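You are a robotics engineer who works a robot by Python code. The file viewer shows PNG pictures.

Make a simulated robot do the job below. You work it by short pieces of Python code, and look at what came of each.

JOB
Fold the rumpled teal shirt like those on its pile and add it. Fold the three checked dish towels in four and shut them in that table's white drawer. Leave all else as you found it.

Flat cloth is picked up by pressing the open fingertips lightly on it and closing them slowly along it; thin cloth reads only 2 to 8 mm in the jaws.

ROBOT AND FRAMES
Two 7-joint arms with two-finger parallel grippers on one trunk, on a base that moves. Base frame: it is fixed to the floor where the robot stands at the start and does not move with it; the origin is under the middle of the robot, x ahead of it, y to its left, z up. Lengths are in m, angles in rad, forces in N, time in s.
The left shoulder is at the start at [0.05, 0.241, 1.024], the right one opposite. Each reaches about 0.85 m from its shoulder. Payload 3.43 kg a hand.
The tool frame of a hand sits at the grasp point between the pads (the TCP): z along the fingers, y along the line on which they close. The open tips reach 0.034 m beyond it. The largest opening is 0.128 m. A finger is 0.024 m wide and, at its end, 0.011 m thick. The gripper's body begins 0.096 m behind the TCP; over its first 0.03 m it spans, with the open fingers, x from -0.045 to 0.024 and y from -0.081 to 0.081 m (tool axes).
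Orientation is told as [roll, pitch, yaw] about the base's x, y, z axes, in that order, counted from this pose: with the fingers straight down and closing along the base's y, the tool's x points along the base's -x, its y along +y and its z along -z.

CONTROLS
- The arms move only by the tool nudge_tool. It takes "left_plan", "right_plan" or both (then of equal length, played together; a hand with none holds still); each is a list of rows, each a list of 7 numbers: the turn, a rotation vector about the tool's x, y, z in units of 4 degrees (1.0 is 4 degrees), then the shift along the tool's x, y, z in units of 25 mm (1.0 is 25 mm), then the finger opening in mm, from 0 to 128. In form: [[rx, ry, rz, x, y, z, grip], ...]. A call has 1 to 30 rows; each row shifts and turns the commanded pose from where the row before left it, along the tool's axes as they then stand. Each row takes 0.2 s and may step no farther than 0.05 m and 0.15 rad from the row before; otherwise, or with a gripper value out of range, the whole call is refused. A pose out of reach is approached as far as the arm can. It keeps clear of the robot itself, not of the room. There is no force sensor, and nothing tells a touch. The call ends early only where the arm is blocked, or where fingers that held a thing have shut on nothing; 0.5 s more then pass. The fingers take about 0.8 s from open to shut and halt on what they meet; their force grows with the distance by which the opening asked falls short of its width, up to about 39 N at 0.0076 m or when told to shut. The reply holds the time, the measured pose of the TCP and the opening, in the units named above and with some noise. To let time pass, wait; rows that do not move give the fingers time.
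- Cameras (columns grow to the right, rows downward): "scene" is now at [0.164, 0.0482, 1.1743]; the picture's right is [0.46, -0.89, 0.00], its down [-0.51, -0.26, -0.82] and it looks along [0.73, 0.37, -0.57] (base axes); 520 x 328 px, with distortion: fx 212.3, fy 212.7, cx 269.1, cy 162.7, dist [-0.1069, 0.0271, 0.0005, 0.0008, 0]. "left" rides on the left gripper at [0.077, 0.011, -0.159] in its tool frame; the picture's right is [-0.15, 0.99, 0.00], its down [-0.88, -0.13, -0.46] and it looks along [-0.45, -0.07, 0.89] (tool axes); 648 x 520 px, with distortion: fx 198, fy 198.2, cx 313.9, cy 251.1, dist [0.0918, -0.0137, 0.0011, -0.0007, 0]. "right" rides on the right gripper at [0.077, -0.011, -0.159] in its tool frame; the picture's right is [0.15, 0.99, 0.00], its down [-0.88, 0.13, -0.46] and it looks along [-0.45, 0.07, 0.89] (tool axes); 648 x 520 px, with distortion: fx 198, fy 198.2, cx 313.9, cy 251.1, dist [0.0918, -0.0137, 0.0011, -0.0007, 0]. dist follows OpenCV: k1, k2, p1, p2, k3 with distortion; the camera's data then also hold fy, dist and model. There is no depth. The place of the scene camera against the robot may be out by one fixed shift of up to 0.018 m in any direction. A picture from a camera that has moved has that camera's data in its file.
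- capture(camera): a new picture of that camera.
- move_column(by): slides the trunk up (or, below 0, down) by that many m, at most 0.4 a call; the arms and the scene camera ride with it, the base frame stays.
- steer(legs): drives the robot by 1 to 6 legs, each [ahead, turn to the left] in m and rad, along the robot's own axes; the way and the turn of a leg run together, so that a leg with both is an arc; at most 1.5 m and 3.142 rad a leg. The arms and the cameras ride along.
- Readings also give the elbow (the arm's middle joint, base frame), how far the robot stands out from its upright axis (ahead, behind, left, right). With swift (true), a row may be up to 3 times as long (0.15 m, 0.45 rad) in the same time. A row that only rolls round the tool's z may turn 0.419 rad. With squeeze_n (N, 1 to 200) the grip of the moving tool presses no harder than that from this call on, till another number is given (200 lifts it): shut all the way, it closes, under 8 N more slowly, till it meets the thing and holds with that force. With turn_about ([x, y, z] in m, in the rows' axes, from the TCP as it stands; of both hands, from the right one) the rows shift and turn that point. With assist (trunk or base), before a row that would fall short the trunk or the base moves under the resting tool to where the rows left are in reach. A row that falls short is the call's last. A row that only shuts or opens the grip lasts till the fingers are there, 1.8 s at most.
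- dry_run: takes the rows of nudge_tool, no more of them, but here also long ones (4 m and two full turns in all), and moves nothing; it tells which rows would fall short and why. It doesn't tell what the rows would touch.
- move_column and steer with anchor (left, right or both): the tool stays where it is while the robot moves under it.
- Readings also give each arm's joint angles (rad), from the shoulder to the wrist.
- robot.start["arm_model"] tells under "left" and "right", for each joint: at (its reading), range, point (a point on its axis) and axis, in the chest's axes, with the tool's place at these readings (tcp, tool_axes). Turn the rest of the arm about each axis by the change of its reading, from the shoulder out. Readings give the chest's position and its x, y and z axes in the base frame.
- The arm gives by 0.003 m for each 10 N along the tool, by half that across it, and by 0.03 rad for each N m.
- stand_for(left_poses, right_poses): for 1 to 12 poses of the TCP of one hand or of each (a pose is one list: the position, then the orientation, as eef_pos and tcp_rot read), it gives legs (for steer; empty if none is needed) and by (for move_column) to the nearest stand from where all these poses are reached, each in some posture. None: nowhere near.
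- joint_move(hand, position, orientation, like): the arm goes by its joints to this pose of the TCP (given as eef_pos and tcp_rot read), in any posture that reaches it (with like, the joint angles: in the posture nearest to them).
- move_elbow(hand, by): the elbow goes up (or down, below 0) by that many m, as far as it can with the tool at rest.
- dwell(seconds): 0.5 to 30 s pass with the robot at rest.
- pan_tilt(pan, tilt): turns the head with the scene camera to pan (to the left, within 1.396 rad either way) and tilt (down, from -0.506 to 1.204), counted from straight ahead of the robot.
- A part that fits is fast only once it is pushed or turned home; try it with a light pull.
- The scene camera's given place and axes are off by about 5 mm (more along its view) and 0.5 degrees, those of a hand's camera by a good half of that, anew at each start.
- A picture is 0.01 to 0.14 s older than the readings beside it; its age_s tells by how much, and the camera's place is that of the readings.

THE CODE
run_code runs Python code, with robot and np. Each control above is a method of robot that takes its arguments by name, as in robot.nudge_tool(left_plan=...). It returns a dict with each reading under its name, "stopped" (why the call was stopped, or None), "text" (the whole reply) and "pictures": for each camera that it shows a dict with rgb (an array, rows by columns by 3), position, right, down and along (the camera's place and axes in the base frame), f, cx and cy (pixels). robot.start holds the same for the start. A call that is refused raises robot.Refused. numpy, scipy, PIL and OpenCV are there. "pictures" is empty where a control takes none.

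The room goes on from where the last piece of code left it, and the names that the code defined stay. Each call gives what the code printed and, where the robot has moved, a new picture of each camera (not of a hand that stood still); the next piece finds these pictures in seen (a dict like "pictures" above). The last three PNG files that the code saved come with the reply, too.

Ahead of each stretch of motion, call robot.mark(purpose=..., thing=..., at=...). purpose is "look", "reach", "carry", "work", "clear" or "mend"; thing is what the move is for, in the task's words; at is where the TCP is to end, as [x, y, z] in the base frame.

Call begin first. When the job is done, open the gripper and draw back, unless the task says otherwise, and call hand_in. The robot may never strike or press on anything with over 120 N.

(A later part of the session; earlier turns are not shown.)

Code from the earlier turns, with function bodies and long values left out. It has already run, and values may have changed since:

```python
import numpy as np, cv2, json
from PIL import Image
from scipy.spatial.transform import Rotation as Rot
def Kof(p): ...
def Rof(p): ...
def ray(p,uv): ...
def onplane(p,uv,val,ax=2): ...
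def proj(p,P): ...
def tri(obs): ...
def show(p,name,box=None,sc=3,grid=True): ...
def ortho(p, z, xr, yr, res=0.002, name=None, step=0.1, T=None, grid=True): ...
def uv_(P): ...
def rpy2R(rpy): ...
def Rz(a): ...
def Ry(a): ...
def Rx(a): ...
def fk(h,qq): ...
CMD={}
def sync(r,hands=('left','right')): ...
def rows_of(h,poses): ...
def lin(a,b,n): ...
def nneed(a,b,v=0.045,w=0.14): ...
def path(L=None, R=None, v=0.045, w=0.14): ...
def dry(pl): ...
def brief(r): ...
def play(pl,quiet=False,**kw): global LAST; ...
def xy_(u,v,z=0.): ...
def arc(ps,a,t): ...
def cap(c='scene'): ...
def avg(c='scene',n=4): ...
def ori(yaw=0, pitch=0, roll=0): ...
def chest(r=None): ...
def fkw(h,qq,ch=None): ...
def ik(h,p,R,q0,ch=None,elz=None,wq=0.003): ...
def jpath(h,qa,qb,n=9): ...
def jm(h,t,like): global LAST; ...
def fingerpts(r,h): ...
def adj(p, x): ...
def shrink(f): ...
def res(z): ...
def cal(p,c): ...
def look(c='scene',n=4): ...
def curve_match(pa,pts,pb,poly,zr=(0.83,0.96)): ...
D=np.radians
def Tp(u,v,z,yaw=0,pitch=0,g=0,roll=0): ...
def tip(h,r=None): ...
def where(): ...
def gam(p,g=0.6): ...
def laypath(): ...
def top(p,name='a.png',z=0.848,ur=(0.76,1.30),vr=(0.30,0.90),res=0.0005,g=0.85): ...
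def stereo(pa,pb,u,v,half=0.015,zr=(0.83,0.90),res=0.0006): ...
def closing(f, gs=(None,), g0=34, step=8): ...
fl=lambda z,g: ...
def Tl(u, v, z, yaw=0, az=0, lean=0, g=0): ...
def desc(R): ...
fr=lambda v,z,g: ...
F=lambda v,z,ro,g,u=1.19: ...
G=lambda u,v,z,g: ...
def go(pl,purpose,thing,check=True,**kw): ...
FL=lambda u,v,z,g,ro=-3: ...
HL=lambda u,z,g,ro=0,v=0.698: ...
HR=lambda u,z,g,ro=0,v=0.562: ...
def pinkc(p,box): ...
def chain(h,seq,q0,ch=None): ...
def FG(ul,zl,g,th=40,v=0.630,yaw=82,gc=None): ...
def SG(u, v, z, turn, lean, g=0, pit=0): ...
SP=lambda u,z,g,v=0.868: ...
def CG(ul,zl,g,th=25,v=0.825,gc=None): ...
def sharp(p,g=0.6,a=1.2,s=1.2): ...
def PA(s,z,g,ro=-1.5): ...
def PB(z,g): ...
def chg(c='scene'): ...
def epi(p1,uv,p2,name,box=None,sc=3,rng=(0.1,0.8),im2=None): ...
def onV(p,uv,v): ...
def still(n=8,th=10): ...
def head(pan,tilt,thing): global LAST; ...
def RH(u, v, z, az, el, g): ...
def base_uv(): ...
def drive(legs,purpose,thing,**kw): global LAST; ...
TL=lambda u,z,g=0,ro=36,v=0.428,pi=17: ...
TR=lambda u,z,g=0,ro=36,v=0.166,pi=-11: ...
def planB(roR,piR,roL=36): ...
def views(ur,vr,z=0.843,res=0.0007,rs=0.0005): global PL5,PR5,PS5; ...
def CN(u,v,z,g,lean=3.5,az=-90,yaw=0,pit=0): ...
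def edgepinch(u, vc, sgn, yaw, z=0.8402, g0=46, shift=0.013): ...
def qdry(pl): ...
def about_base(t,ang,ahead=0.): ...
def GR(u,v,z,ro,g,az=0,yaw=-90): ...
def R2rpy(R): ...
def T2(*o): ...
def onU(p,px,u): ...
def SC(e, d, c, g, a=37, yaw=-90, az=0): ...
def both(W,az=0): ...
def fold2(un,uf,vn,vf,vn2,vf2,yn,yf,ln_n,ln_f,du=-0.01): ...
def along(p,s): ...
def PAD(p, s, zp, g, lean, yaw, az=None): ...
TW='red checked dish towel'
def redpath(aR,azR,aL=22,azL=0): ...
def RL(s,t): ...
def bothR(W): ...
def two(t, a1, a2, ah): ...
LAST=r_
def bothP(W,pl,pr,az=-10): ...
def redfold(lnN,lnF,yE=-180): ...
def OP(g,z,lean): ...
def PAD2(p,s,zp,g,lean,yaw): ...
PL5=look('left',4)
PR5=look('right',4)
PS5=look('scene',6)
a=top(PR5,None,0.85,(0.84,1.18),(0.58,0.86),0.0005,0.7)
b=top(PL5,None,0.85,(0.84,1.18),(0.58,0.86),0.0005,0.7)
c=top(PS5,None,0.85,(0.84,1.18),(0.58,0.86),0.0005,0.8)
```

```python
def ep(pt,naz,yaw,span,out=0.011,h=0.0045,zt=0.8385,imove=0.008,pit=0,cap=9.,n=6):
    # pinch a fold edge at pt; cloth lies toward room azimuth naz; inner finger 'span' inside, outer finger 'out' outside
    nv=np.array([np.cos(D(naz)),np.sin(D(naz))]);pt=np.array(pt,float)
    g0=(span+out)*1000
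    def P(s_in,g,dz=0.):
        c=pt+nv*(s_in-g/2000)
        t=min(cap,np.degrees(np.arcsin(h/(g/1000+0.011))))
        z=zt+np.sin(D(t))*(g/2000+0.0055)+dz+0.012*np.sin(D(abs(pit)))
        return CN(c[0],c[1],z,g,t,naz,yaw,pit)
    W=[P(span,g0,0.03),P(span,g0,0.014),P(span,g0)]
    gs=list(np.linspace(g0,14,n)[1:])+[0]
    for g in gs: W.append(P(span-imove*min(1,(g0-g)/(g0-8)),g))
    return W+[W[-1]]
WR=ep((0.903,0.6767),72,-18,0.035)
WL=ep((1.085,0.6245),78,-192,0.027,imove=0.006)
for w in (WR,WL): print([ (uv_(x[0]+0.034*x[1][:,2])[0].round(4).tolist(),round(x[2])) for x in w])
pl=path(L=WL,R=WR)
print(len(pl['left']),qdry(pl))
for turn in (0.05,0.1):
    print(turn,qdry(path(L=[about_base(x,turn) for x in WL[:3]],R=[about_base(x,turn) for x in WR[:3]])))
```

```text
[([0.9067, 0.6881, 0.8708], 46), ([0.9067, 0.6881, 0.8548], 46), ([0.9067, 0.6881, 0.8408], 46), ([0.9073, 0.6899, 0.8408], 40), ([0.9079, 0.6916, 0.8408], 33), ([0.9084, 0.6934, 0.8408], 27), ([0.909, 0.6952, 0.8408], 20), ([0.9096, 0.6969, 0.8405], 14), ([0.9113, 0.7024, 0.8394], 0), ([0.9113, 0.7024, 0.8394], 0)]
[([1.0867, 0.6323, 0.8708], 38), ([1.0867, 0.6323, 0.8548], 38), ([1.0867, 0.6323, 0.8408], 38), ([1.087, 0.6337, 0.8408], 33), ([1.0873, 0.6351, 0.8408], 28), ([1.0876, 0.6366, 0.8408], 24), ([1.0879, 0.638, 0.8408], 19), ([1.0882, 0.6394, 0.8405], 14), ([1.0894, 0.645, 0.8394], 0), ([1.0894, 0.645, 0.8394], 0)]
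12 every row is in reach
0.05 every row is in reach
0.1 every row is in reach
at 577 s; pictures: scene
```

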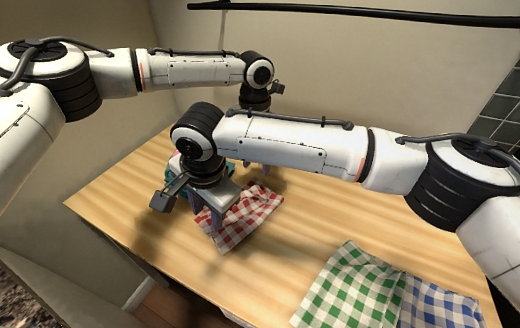

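```python
go(path(L=WL[:1],R=WR[:1],v=0.035),'reach',TW)
views((0.84,1.18),(0.56,0.84),z=0.846,res=0.0005,rs=0.0005)
def mk(p,pts,name,box,sc=4,g=0.7):
    q=gam(p,g);im=Image.fromarray(q['rgb']).crop(box).resize(((box[2]-box[0])*sc,(box[3]-box[1])*sc),Image.BICUBIC)
    from PIL import ImageDraw
    d=ImageDraw.Draw(im)
    for poly in pts:
        px=[np.array(proj(p,np.array(x))).ravel()[:2] for x in poly]
        px=[((a+0.5-box[0])*sc,(b+0.5-box[1])*sc) for a,b in px]
        d.line(px+[px[0]],fill=(0,255,255),width=1)
    if name: im.save(name)
    return np.array(im)
def tips(t,z=None):
    out=[]
    for s in (-1,1):
        c=t[0]+0.034*t[1][:,2]
        poly=[c+t[1][:,1]*s*(t[2]/2000+a)+t[1][:,0]*b for a,b in ((0,-0.012),(0,0.012),(0.011,0.012),(0.011,-0.012))]
        if z is not None: poly=[np.array([x[0],x[1],z]) for x in poly]
        out.append(poly)
    return out
a=mk(PL5,tips(WL[2]),None,(230,170,410,330));b=mk(PR5,tips(WR[2]),None,(230,170,410,330))
Image.fromarray(np.hstack([a,b])).save('b.png')
```

```text
DRY 4 every row is in reach
t 578.5 stopped None base [0.5129, 0.4978, 0.285] chest z 1.2136 out [0.63, 0.28, 0.36, 0.3]
  left [1.0189 0.7345 0.9048] [-0.093 -0.002  3.033] gap 0.038 err mm [ 1.1 -0.   0.2] 0.002 q [1.649, 0.209, -1.963, 1.206, 1.705, -1.302, -2.564] el [0.78, 0.874, 1.23]
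  right [0.8331 0.7723 0.9043] [ 0.08   0.    -0.213] gap 0.0467 err mm [ 0.2 -0.3 -0.3] 0.002 q [1.431, -0.272, -1.669, 1.251, 1.426, -1.401, 2.037] el [0.883, 0.46, 1.171]
left tip [1.0877 0.6322 0.8709] elbow [0.8634 0.7918 1.23  ]
right tip [0.9069 0.6879 0.8704] elbow [0.9245 0.3695 1.171 ]
at 578 s; pictures: scene, right, left, t.png, a.png, b.png
```

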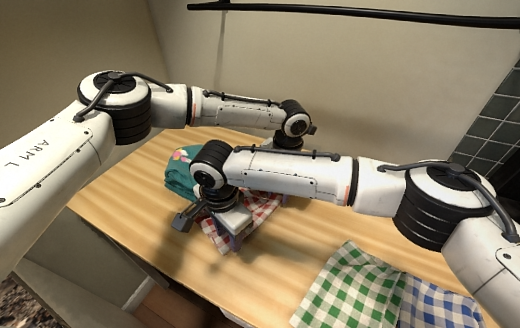

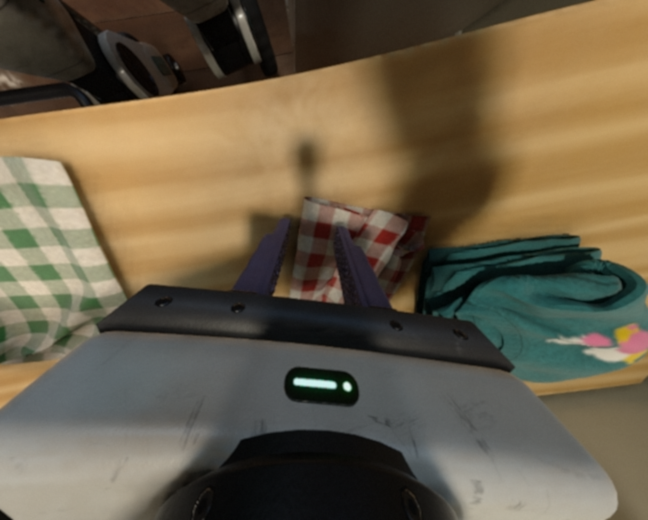

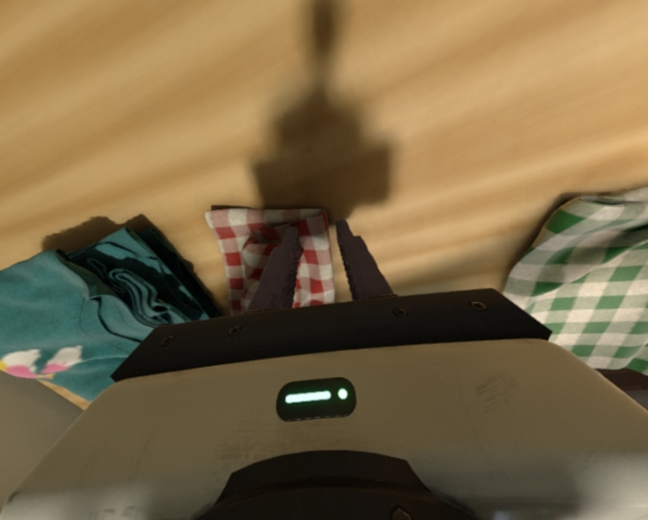

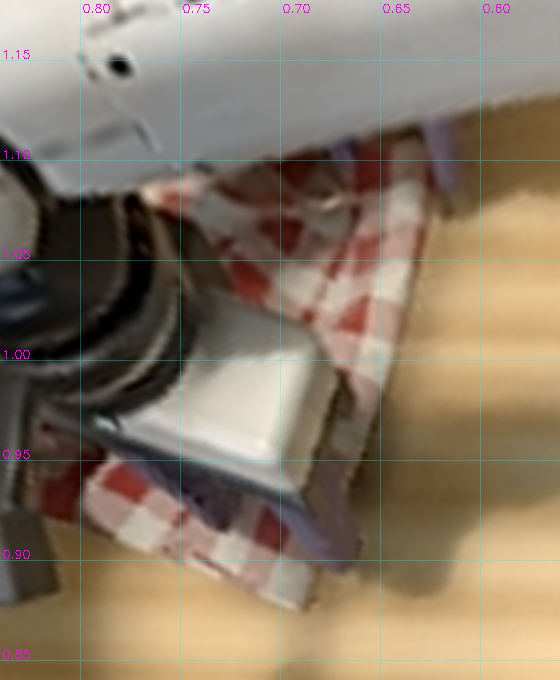

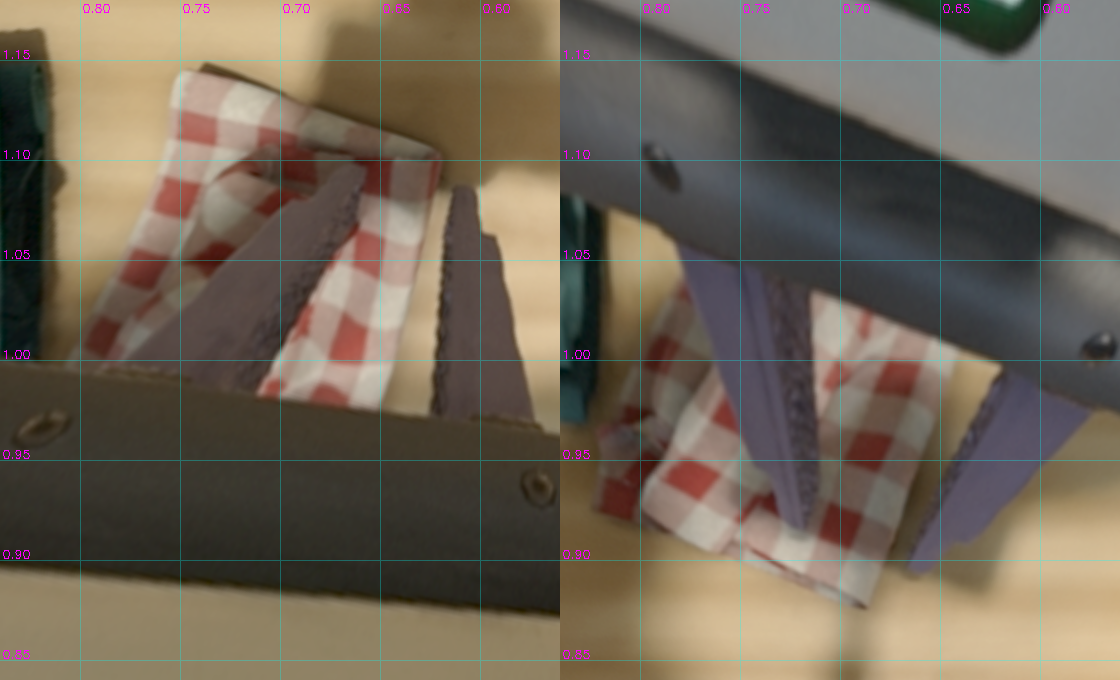

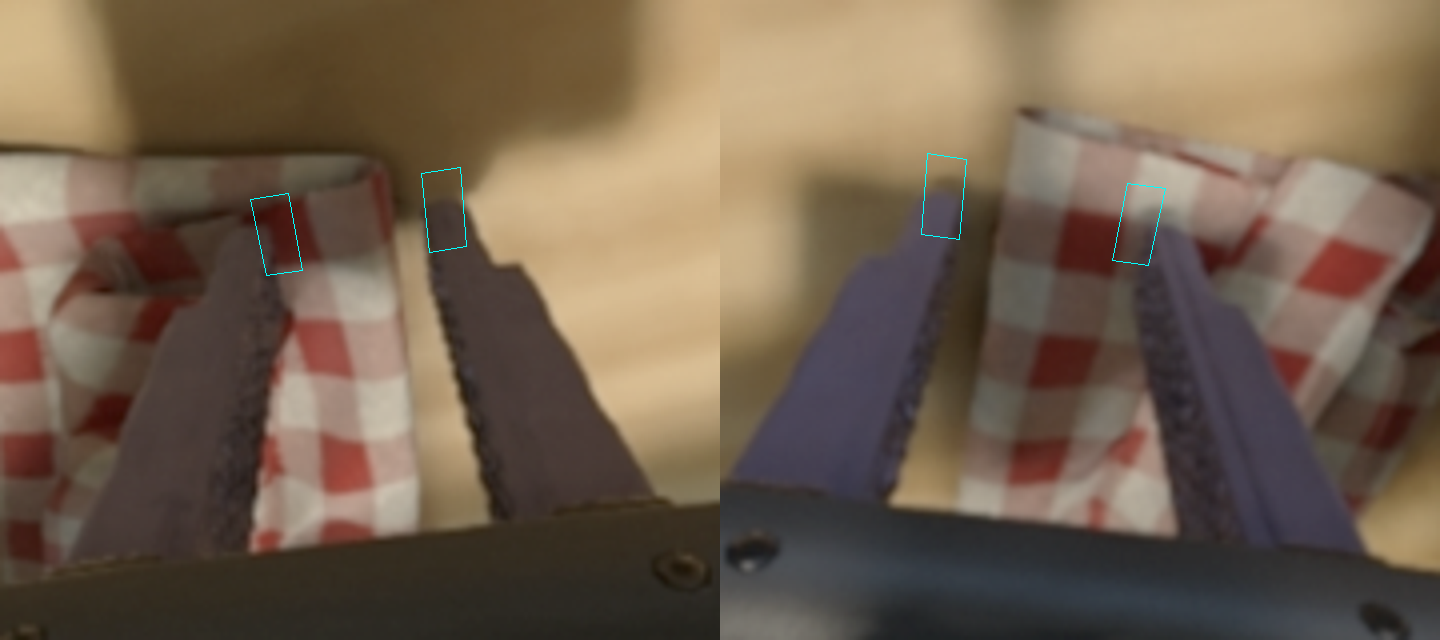

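```python
WL=ep((1.083,0.625),78,-192,0.027,imove=0.006)
pl=path(L=WL[1:],R=WR[1:],v=0.016)
go(pl,'reach',TW)
PL6=look('left',3);PR6=look('right',3)
a=mk(PL6,[],None,(220,150,420,330));b=mk(PR6,[],None,(220,150,420,330))
Image.fromarray(np.hstack([a,b])).save('b.png')
```

```text
DRY 10 every row is in reach
t 580.9 stopped None base [0.5129, 0.4978, 0.285] chest z 1.2125 out [0.63, 0.28, 0.35, 0.3]
  left [1.017  0.744  0.8758] [-0.161  0.     3.032] gap 0.007 err mm [ 0.1 -1.6  2.9] 0.004 q [1.62, 0.182, -2.025, 1.192, 1.653, -1.267, -2.531] el [0.784, 0.866, 1.219]
  right [0.8354 0.7841 0.8767] [ 0.168  0.    -0.213] gap 0.0119 err mm [-0.1 -0.6  3.8] 0.011 q [1.389, -0.257, -1.721, 1.262, 1.358, -1.272, 2.054] el [0.883, 0.455, 1.157]
left tip [1.0873 0.6441 0.8422] elbow [0.8665 0.7834 1.219 ]
right tip [0.9113 0.7022 0.8432] elbow [0.924  0.3646 1.157 ]
at 581 s; pictures: scene, right, left, b.png
```

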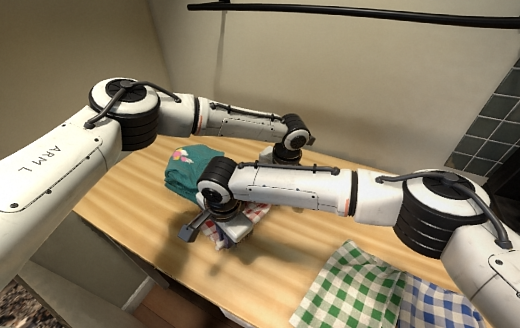

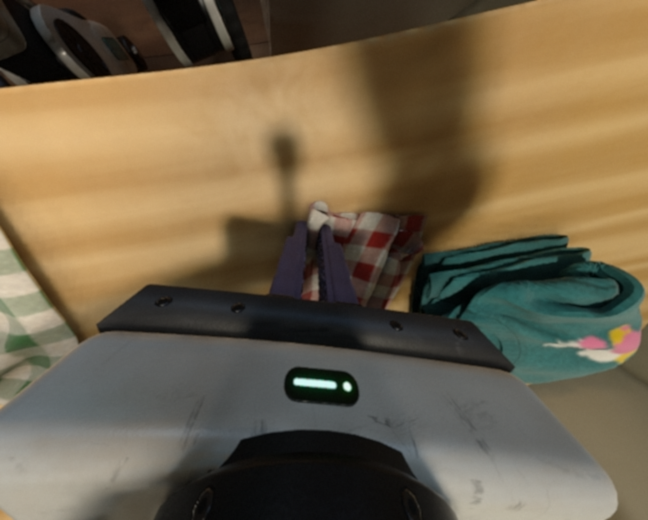

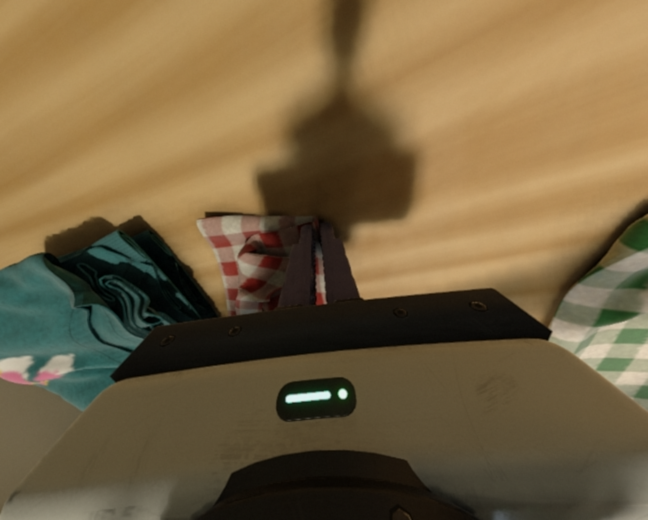

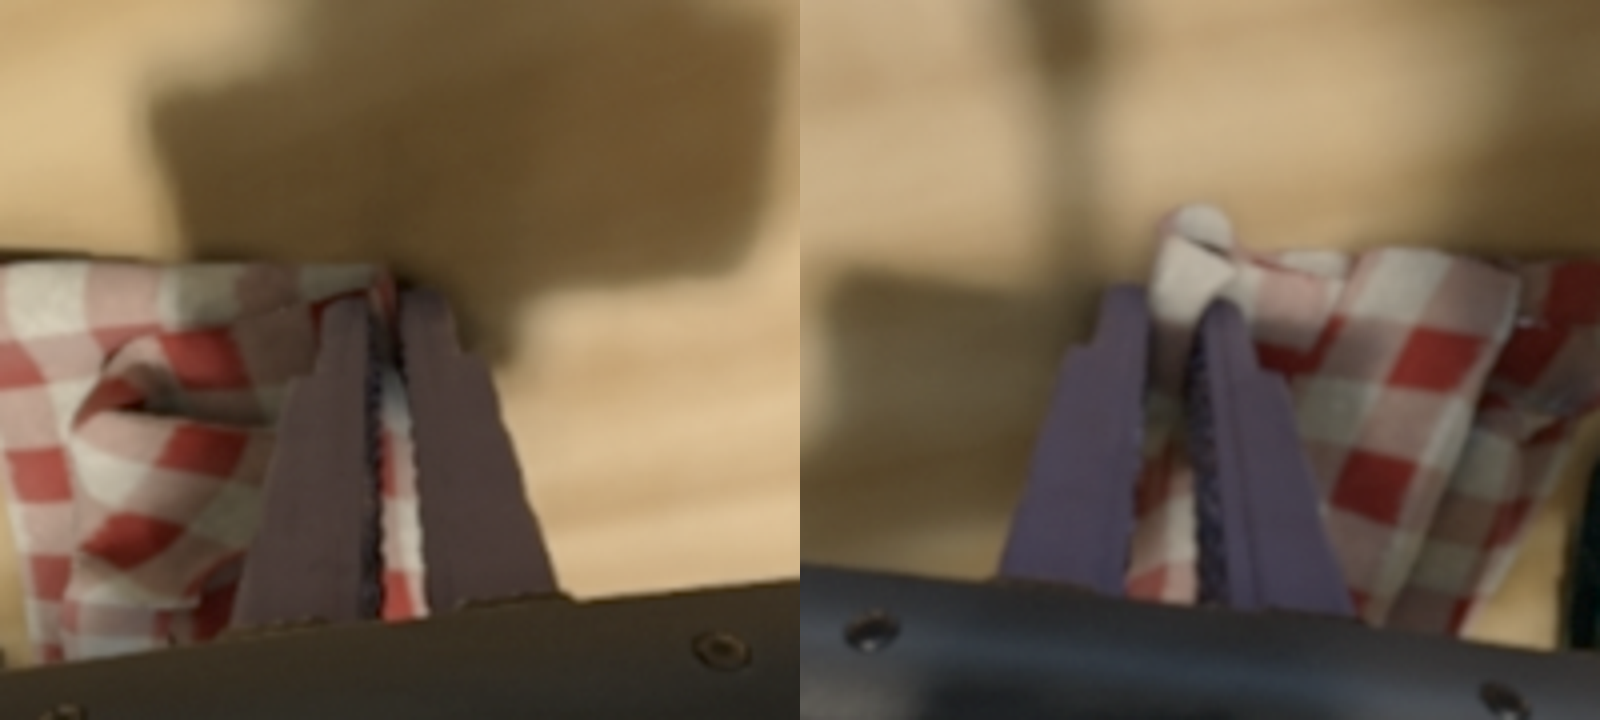

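```python
def pair(c,ang,z,sep=0.184,lean=0,g=0,tw=0,dz=0,gl=None,sideL=0,sideR=0):
    # both fingertips on a line through c; ang = room azimuth from right to left hand; fingers lean toward ang+90 (negative: toward ang-90)
    e=np.array([np.cos(D(ang)),np.sin(D(ang))]);c=np.array(c,float)
    out=[]
    for s,yaw,gg,zz,sd in ((1,ang-180+tw,g if gl is None else gl,z+dz,sideL),(-1,ang,g,z,sideR)):
        p=c+s*e*sep/2
        t=Tl(p[0],p[1],zz,yaw,ang+90,lean,gg)
        ax=t[1][:,1]*(1 if s<0 else -1)   # closing line, pointing toward ang+90
        R=Rot.from_rotvec(-ax*D(sd)).as_matrix()@t[1]   # sd>0: fingers point toward +e
        out.append((xy_(p[0],p[1],zz)-0.034*R[:,2],R,gg))
    return out
def PP(W): return dict(L=[w[0] for w in W],R=[w[1] for w in W])
W=[pair((0.999,0.675),-18.2,0.86,0.185,9,tw=6),pair((0.998,0.677),-18.2,0.93,0.185,8,tw=4),pair((0.99,0.66),-16,1.045,0.185,4,tw=2)]
for w in W: print([uv_(x[0]+0.034*x[1][:,2])[0].round(3).tolist() for x in w],[R2rpy(x[1]).round(2).tolist() for x in w])
pl=path(**PP(W),v=[0.012,0.03,0.035])
go(pl,'mend',TW)
PS6=look('scene',3);PL6=look('left',3);PR6=look('right',3)
show(gam(PS6,0.8),'s.png',(150,100,370,280),5)
a=mk(PL6,[],None,(220,130,420,330));b=mk(PR6,[],None,(220,130,420,330))
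Image.fromarray(np.hstack([a,b])).save('b.png')
```

```text
[[1.087, 0.646, 0.86], [0.911, 0.704, 0.86]] [[-0.16, 0.02, 3.03], [0.16, 0.0, -0.22]]
[[1.086, 0.648, 0.93], [0.91, 0.706, 0.93]] [[-0.14, 0.01, 2.99], [0.14, 0.0, -0.22]]
[[1.079, 0.635, 1.045], [0.901, 0.685, 1.045]] [[-0.07, 0.0, 3.0], [0.07, -0.0, -0.18]]
DRY 9 every row is in reach
t 583.3 stopped None base [0.5129, 0.4978, 0.285] chest z 1.2126 out [0.62, 0.28, 0.37, 0.3]
  left [1.0104 0.7366 1.0794] [-0.068  0.002  2.997] gap 0.0061 err mm [ 0.6 -0.1  0.5] 0.002 q [1.936, 0.269, -1.833, 1.239, 1.894, -1.571, -2.649] el [0.755, 0.884, 1.316]
  right [0.8277 0.769  1.0789] [ 0.07  -0.002 -0.18 ] gap 0.0113 err mm [-0.  -0.7 -0. ] 0.002 q [1.724, -0.283, -1.395, 1.241, 1.639, -1.679, 2.002] el [0.88, 0.462, 1.261]
left tip [1.0795 0.6343 1.0455] elbow [0.8395 0.8042 1.316 ]
right tip [0.9011 0.6848 1.045 ] elbow [0.9217 0.3718 1.261 ]
at 585 s; pictures: scene, right, left, s.png, b.png
```

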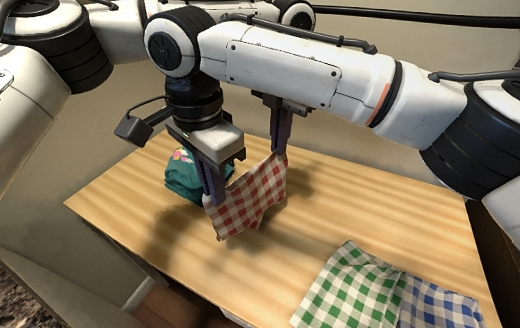

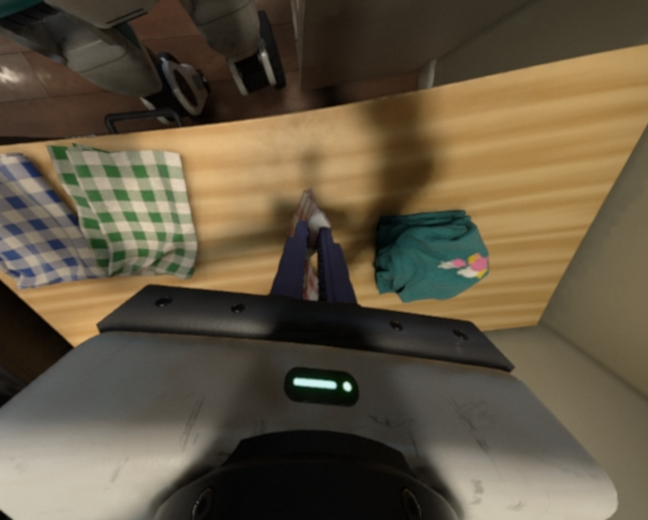

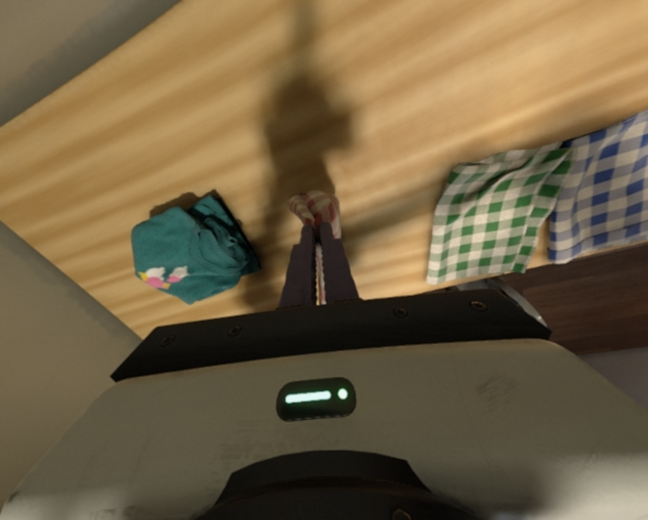

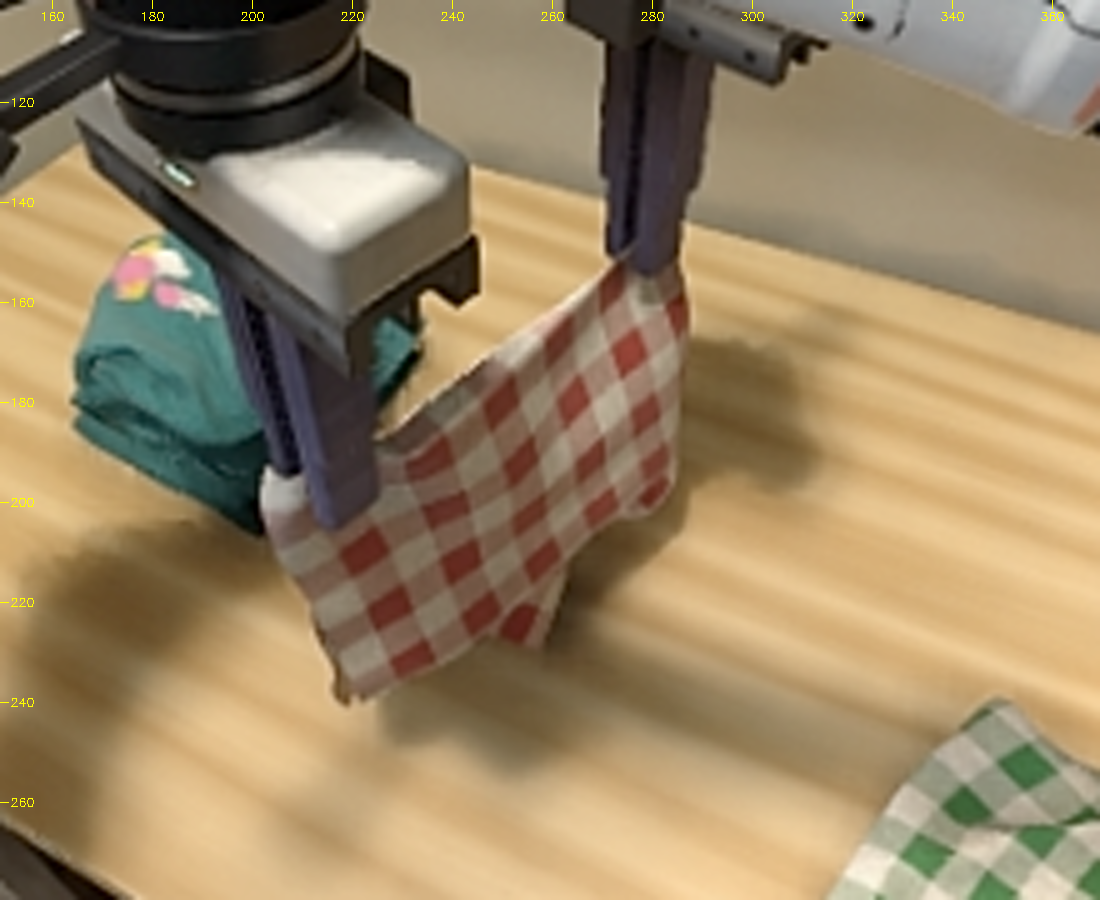

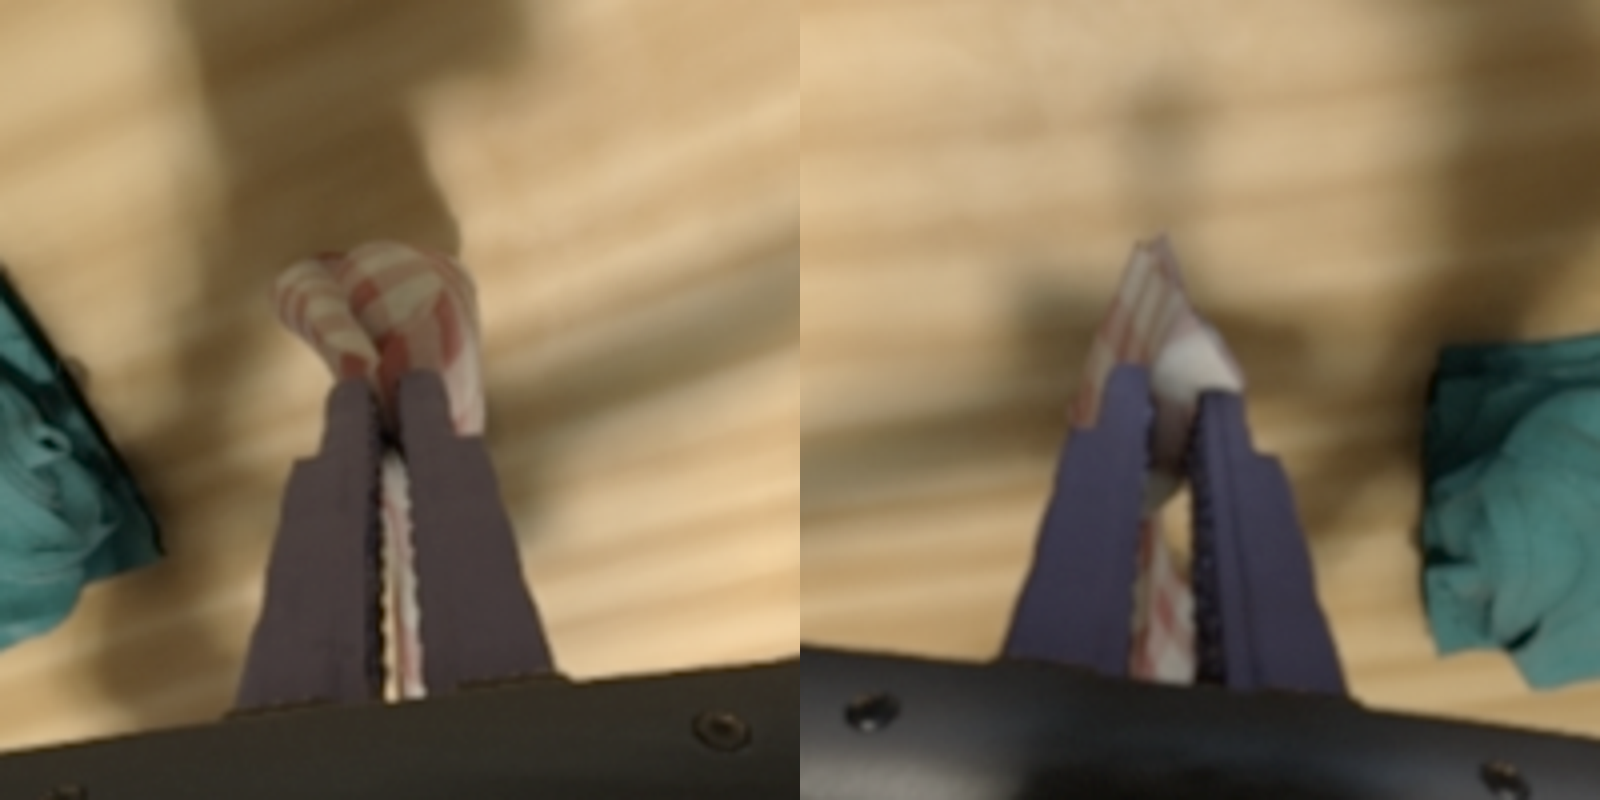

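```python
W=[]
for t in np.linspace(0,1,8)[1:]:
    W.append(pair((0.99+0.10*t,0.66-0.008*t),-16+109*t,1.045,0.185,4-12*t,tw=2*(1-t)))
pl=path(**PP(W),v=0.04,w=0.145)
print(len(pl['left']),qdry(pl))
print([uv_(x[0]+0.034*x[1][:,2])[0].round(3).tolist() for x in W[-1]],[x[1][:,2].round(2) for x in W[-1]])
```

```text
14 every row is in reach
[[1.085, 0.744, 1.045], [1.095, 0.56, 1.045]] [array([ 0.14,  0.02, -0.99]), array([ 0.14,  0.02, -0.99])]
at 585 s; pictures: scene
```

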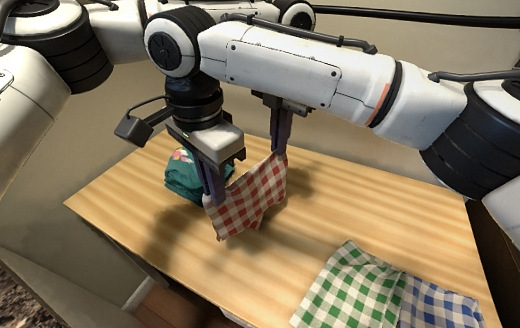

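```python
go(pl,'mend',TW,check=False)
PS6=look('scene',3);PL6=look('left',3);PR6=look('right',3)
show(gam(PS6,0.8),'s.png',(190,110,370,260),6)
a=mk(PL6,[],None,(220,130,420,330));b=mk(PR6,[],None,(220,130,420,330))
Image.fromarray(np.hstack([a,b])).save('b.png')
```

```text
t 587.9 stopped None base [0.5129, 0.4978, 0.285] chest z 1.2126 out [0.62, 0.28, 0.47, 0.3]
  left [1.0005 0.849  1.0795] [ 0.141  0.    -1.419] gap 0.0038 err mm [-0.2  0.7  0.8] 0.001 q [2.049, 0.572, -2.004, 1.41, 1.908, -1.372, -0.956] el [0.69, 0.958, 1.33]
  right [1.0291 0.6656 1.0782] [-0.147 -0.002  1.721] gap 0.0113 err mm [ 0.3  0.2 -0.5] 0.008 q [1.705, 0.042, -1.438, 1.147, 1.499, -1.702, -0.34] el [0.926, 0.373, 1.257]
left tip [1.085  0.7451 1.0458] elbow [0.7822 0.8843 1.33  ]
right tip [1.0954 0.5599 1.0446] elbow [0.9586 0.2787 1.257 ]
at 590 s; pictures: scene, right, left, s.png, b.png
```

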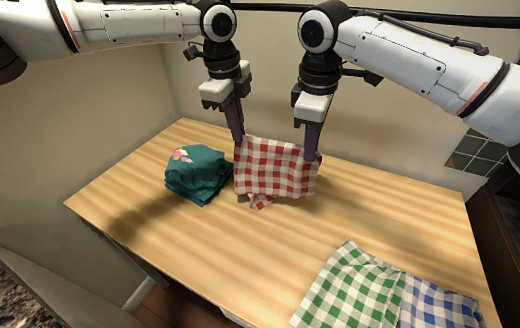

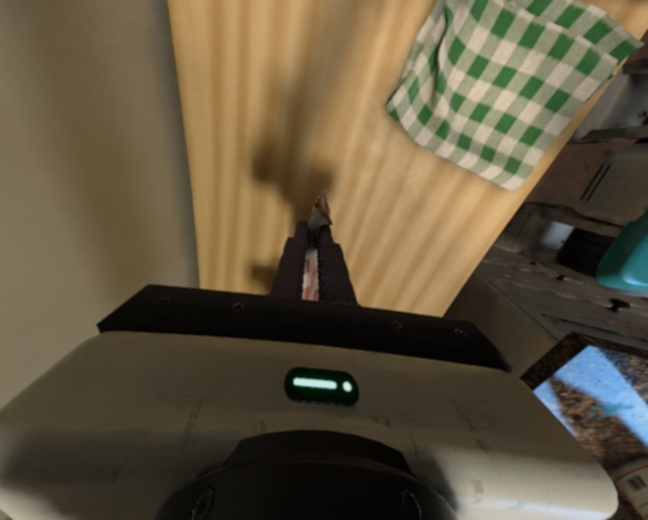

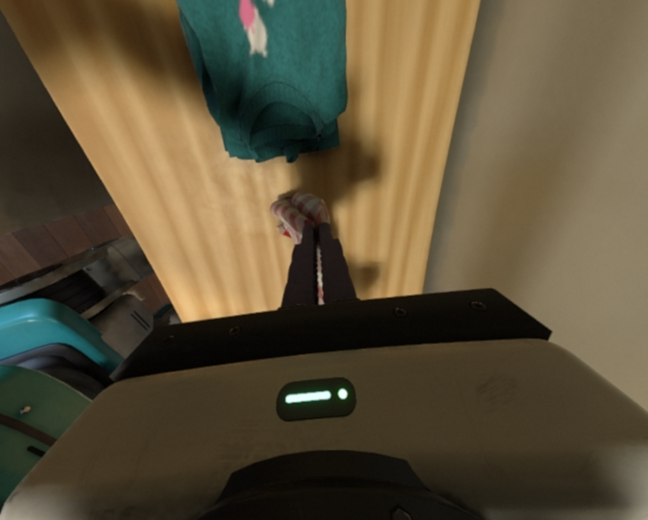

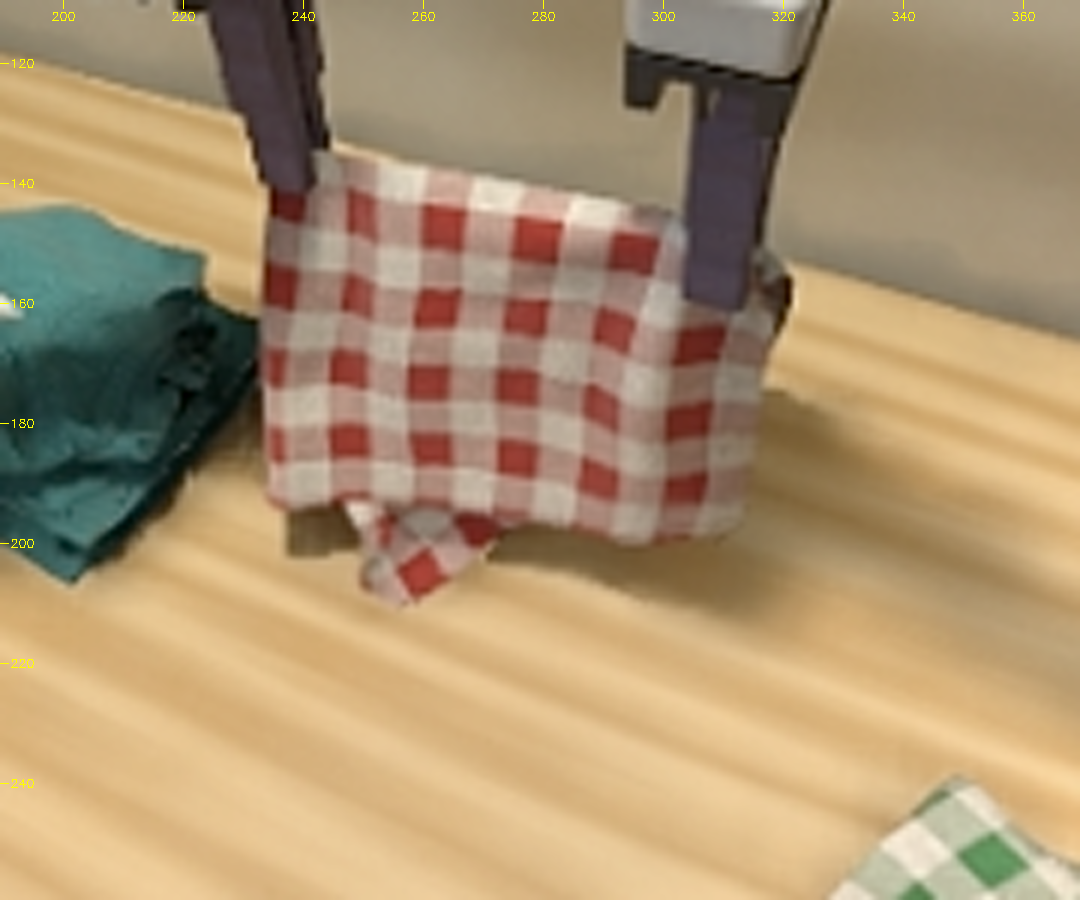

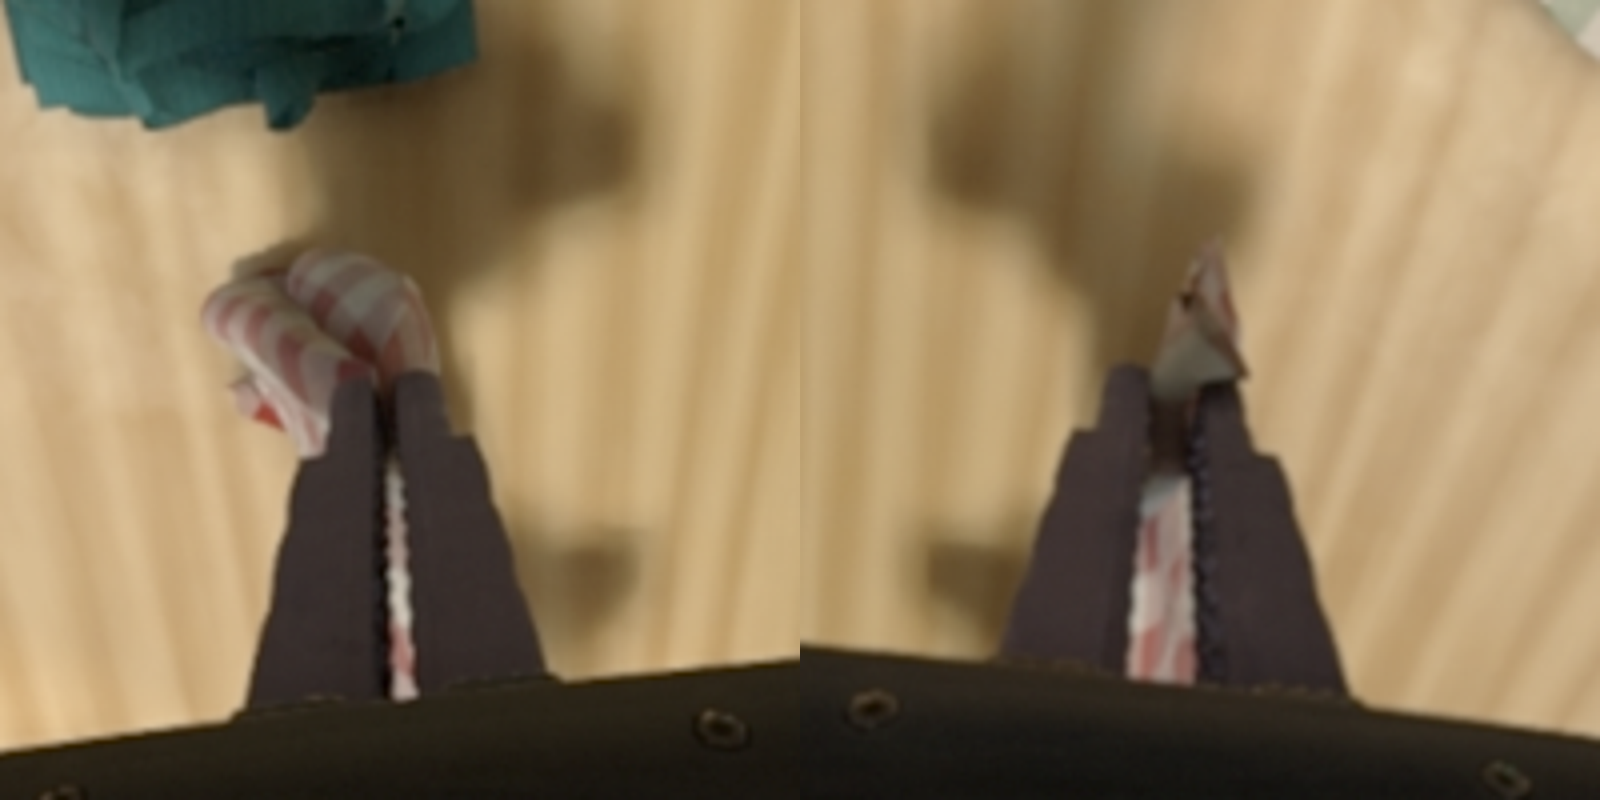

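```python
PS6=look('scene',6);PL6=look('left',6);PR6=look('right',6)
show(sharp(PS6,0.8,1.0),'s.png',(225,170,300,220),14)
show(sharp(PL6,0.6,1.0),'l.png',(260,180,345,260),12)
show(sharp(PR6,0.5,1.0),'r.png',(285,180,345,260),12)
T2((PS6,(250.5,206)),(PL6,(279,227)))
for px in [(235,193),(256,209),(272,198),(313,197),(247,193)]:
    print(px,[uv_(onplane(PS6,px,z))[0].round(3) for z in (0.84,0.87,0.89)])
```

```text
[1.0329 0.6945 0.8509] [array([ 0.6, -0.3]), array([-0.8, -0.5])]
(235, 193) [array([1.062, 0.769, 0.84 ]), array([1.042, 0.752, 0.87 ]), array([1.028, 0.741, 0.89 ])]
(256, 209) [array([1.035, 0.68 , 0.84 ]), array([1.017, 0.669, 0.87 ]), array([1.005, 0.661, 0.89 ])]
(272, 198) [array([1.092, 0.655, 0.84 ]), array([1.07 , 0.645, 0.87 ]), array([1.056, 0.638, 0.89 ])]
(313, 197) [array([1.148, 0.541, 0.84 ]), array([1.123, 0.538, 0.87 ]), array([1.106, 0.536, 0.89 ])]
(247, 193) [array([1.078, 0.734, 0.84 ]), array([1.057, 0.72 , 0.87 ]), array([1.043, 0.71 , 0.89 ])]
at 590 s; pictures: s.png, l.png, r.png
```

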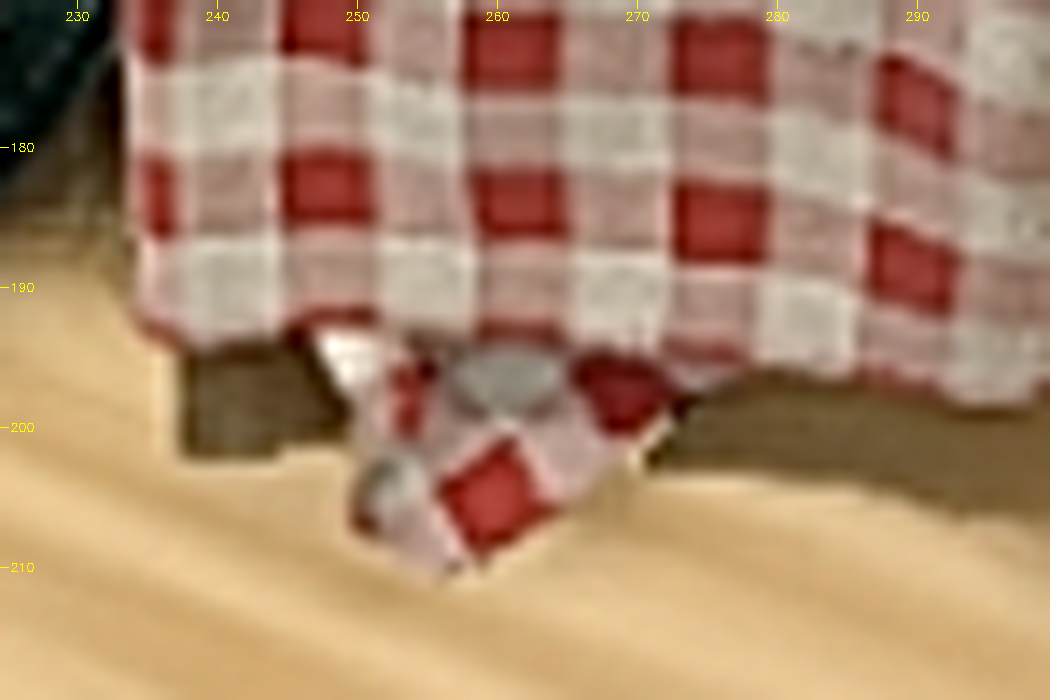

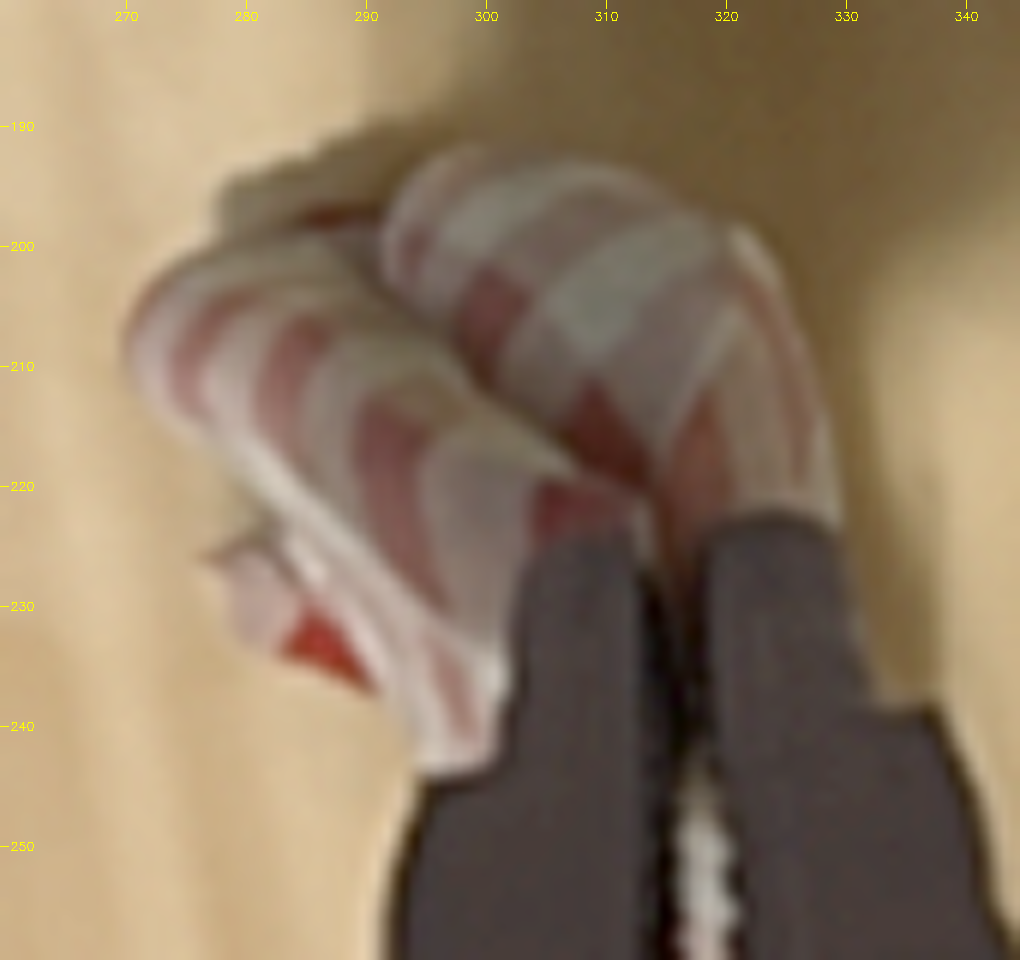

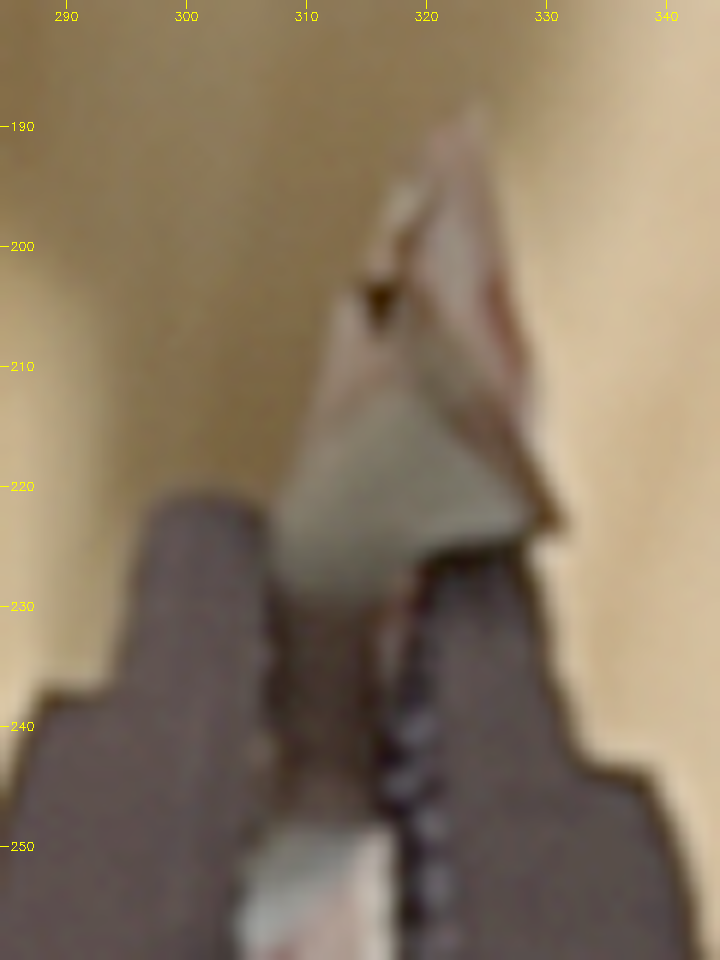

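```python
def layW(ang,cend,run=0.20,z0=1.055,l0=24,l1=10,pit=4):
    n=np.array([np.cos(D(ang+90)),np.sin(D(ang+90))]);c=np.array(cend,float)
    W=[]
    for s,z,l in ((run,z0,l0),(run-0.025,1.01,l0),(run-0.06,0.955,l0-2),(run-0.11,0.90,(l0+l1)/2),(0.03,0.862,l1+2),(0,0.85,l1)):
        W.append(pair(c+n*s,ang,z,0.182,l,sideL=pit,sideR=0))
    return W
def swing(c0,a0,l0,c1,a1,l1,z0,z1,n=6,sep=0.182,pit=0):
    return [pair(np.array(c0)+(np.array(c1)-np.array(c0))*t,a0+(a1-a0)*t,z0+(z1-z0)*t,sep,l0+(l1-l0)*t,sideL=pit*t) for t in np.linspace(0,1,n+1)[1:]]
for back in (0,0.06,0.11):
  for ang,cend in ((8,(0.925,0.535)),(15,(0.94,0.545))):
    W=layW(ang,cend)
    n=np.array([np.cos(D(ang+90)),np.sin(D(ang+90))])
    c0=np.array([1.09,0.652])-back*np.array([np.cos(0.185),np.sin(0.185)])
    S=swing(c0,93,-8,np.array(cend)+n*0.20,ang,24,1.045,1.055,pit=4)
    A=[[about_base(x,0,-back) for x in w] for w in S+W[1:]]
    pl=path(**PP(A),v=0.15,w=0.4)
    print(back,ang,len(pl['left']),qdry(pl)[:330])
```

```text
0 8 11 every row is in reach
0 15 11 every row is in reach
0.06 8 11 every row is in reach
0.06 15 11 every row is in reach
0.11 8 11 every row is in reach
0.11 15 11 every row is in reach
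at 590 s; pictures: scene
```

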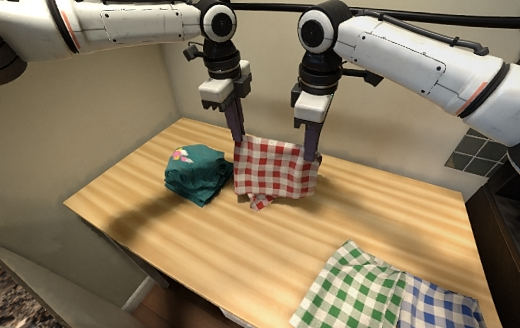

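```python
ang=8;cend=np.array((0.925,0.537));n=np.array([np.cos(D(ang+90)),np.sin(D(ang+90))])
for l1 in (30,24,18,12):
    W=layW(ang,cend,run=0.20,z0=1.06,l0=24,l1=l1)
    S=swing((1.09,0.652),93,-8,cend+n*0.20,ang,24,1.045,1.06,pit=4)
    S=[pair(np.array((1.09,0.652))+(cend+n*0.2-np.array((1.09,0.652)))*t,93+(ang-93)*t,1.045+0.015*t+0.025*np.sin(np.pi*t),0.182,-8+32*t,sideL=4*t) for t in np.linspace(0,1,7)[1:]]
    pl=path(**PP(S+W[1:]),v=[0.04]*6+[0.028,0.028,0.028,0.026,0.016],w=0.145)
    t_=qdry(pl);print(l1,len(pl['left']),t_[:200])
    if 'every row' in t_: break
```

```text
30 25 every row is in reach
at 590 s; pictures: scene
```

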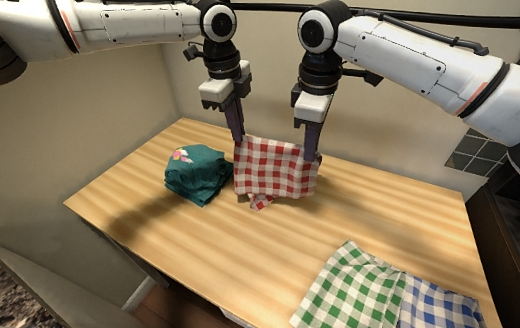

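```python
go(pl,'mend',TW,check=False)
views((0.76,1.12),(0.42,0.82),z=0.848,res=0.0006,rs=0.0005)
```

```text
t 595.0 stopped None base [0.5129, 0.4978, 0.285] chest z 1.2124 out [0.54, 0.28, 0.3, 0.46]
  left [0.9571 0.6308 0.8797] [-0.522  0.061 -2.941] gap 0.0041 err mm [ 0.2 -0.4  0.3] 0.005 q [1.578, -0.246, -2.058, 1.112, 1.587, -1.618, -1.859] el [0.809, 0.737, 1.205]
  right [0.7824 0.5885 0.8787] [ 0.529 -0.002  0.239] gap 0.0113 err mm [-0.  -0.1 -0.7] 0.006 q [1.297, 0.6, -1.819, 2.276, 0.997, -0.908, 1.834] el [0.922, 0.199, 1.135]
left tip [1.0154 0.5491 0.8503] elbow [0.8785 0.6526 1.205 ]
right tip [0.8349 0.5245 0.8493] elbow [0.9373 0.106  1.135 ]
at 595 s; pictures: scene, right, left, t.png, a.png
```

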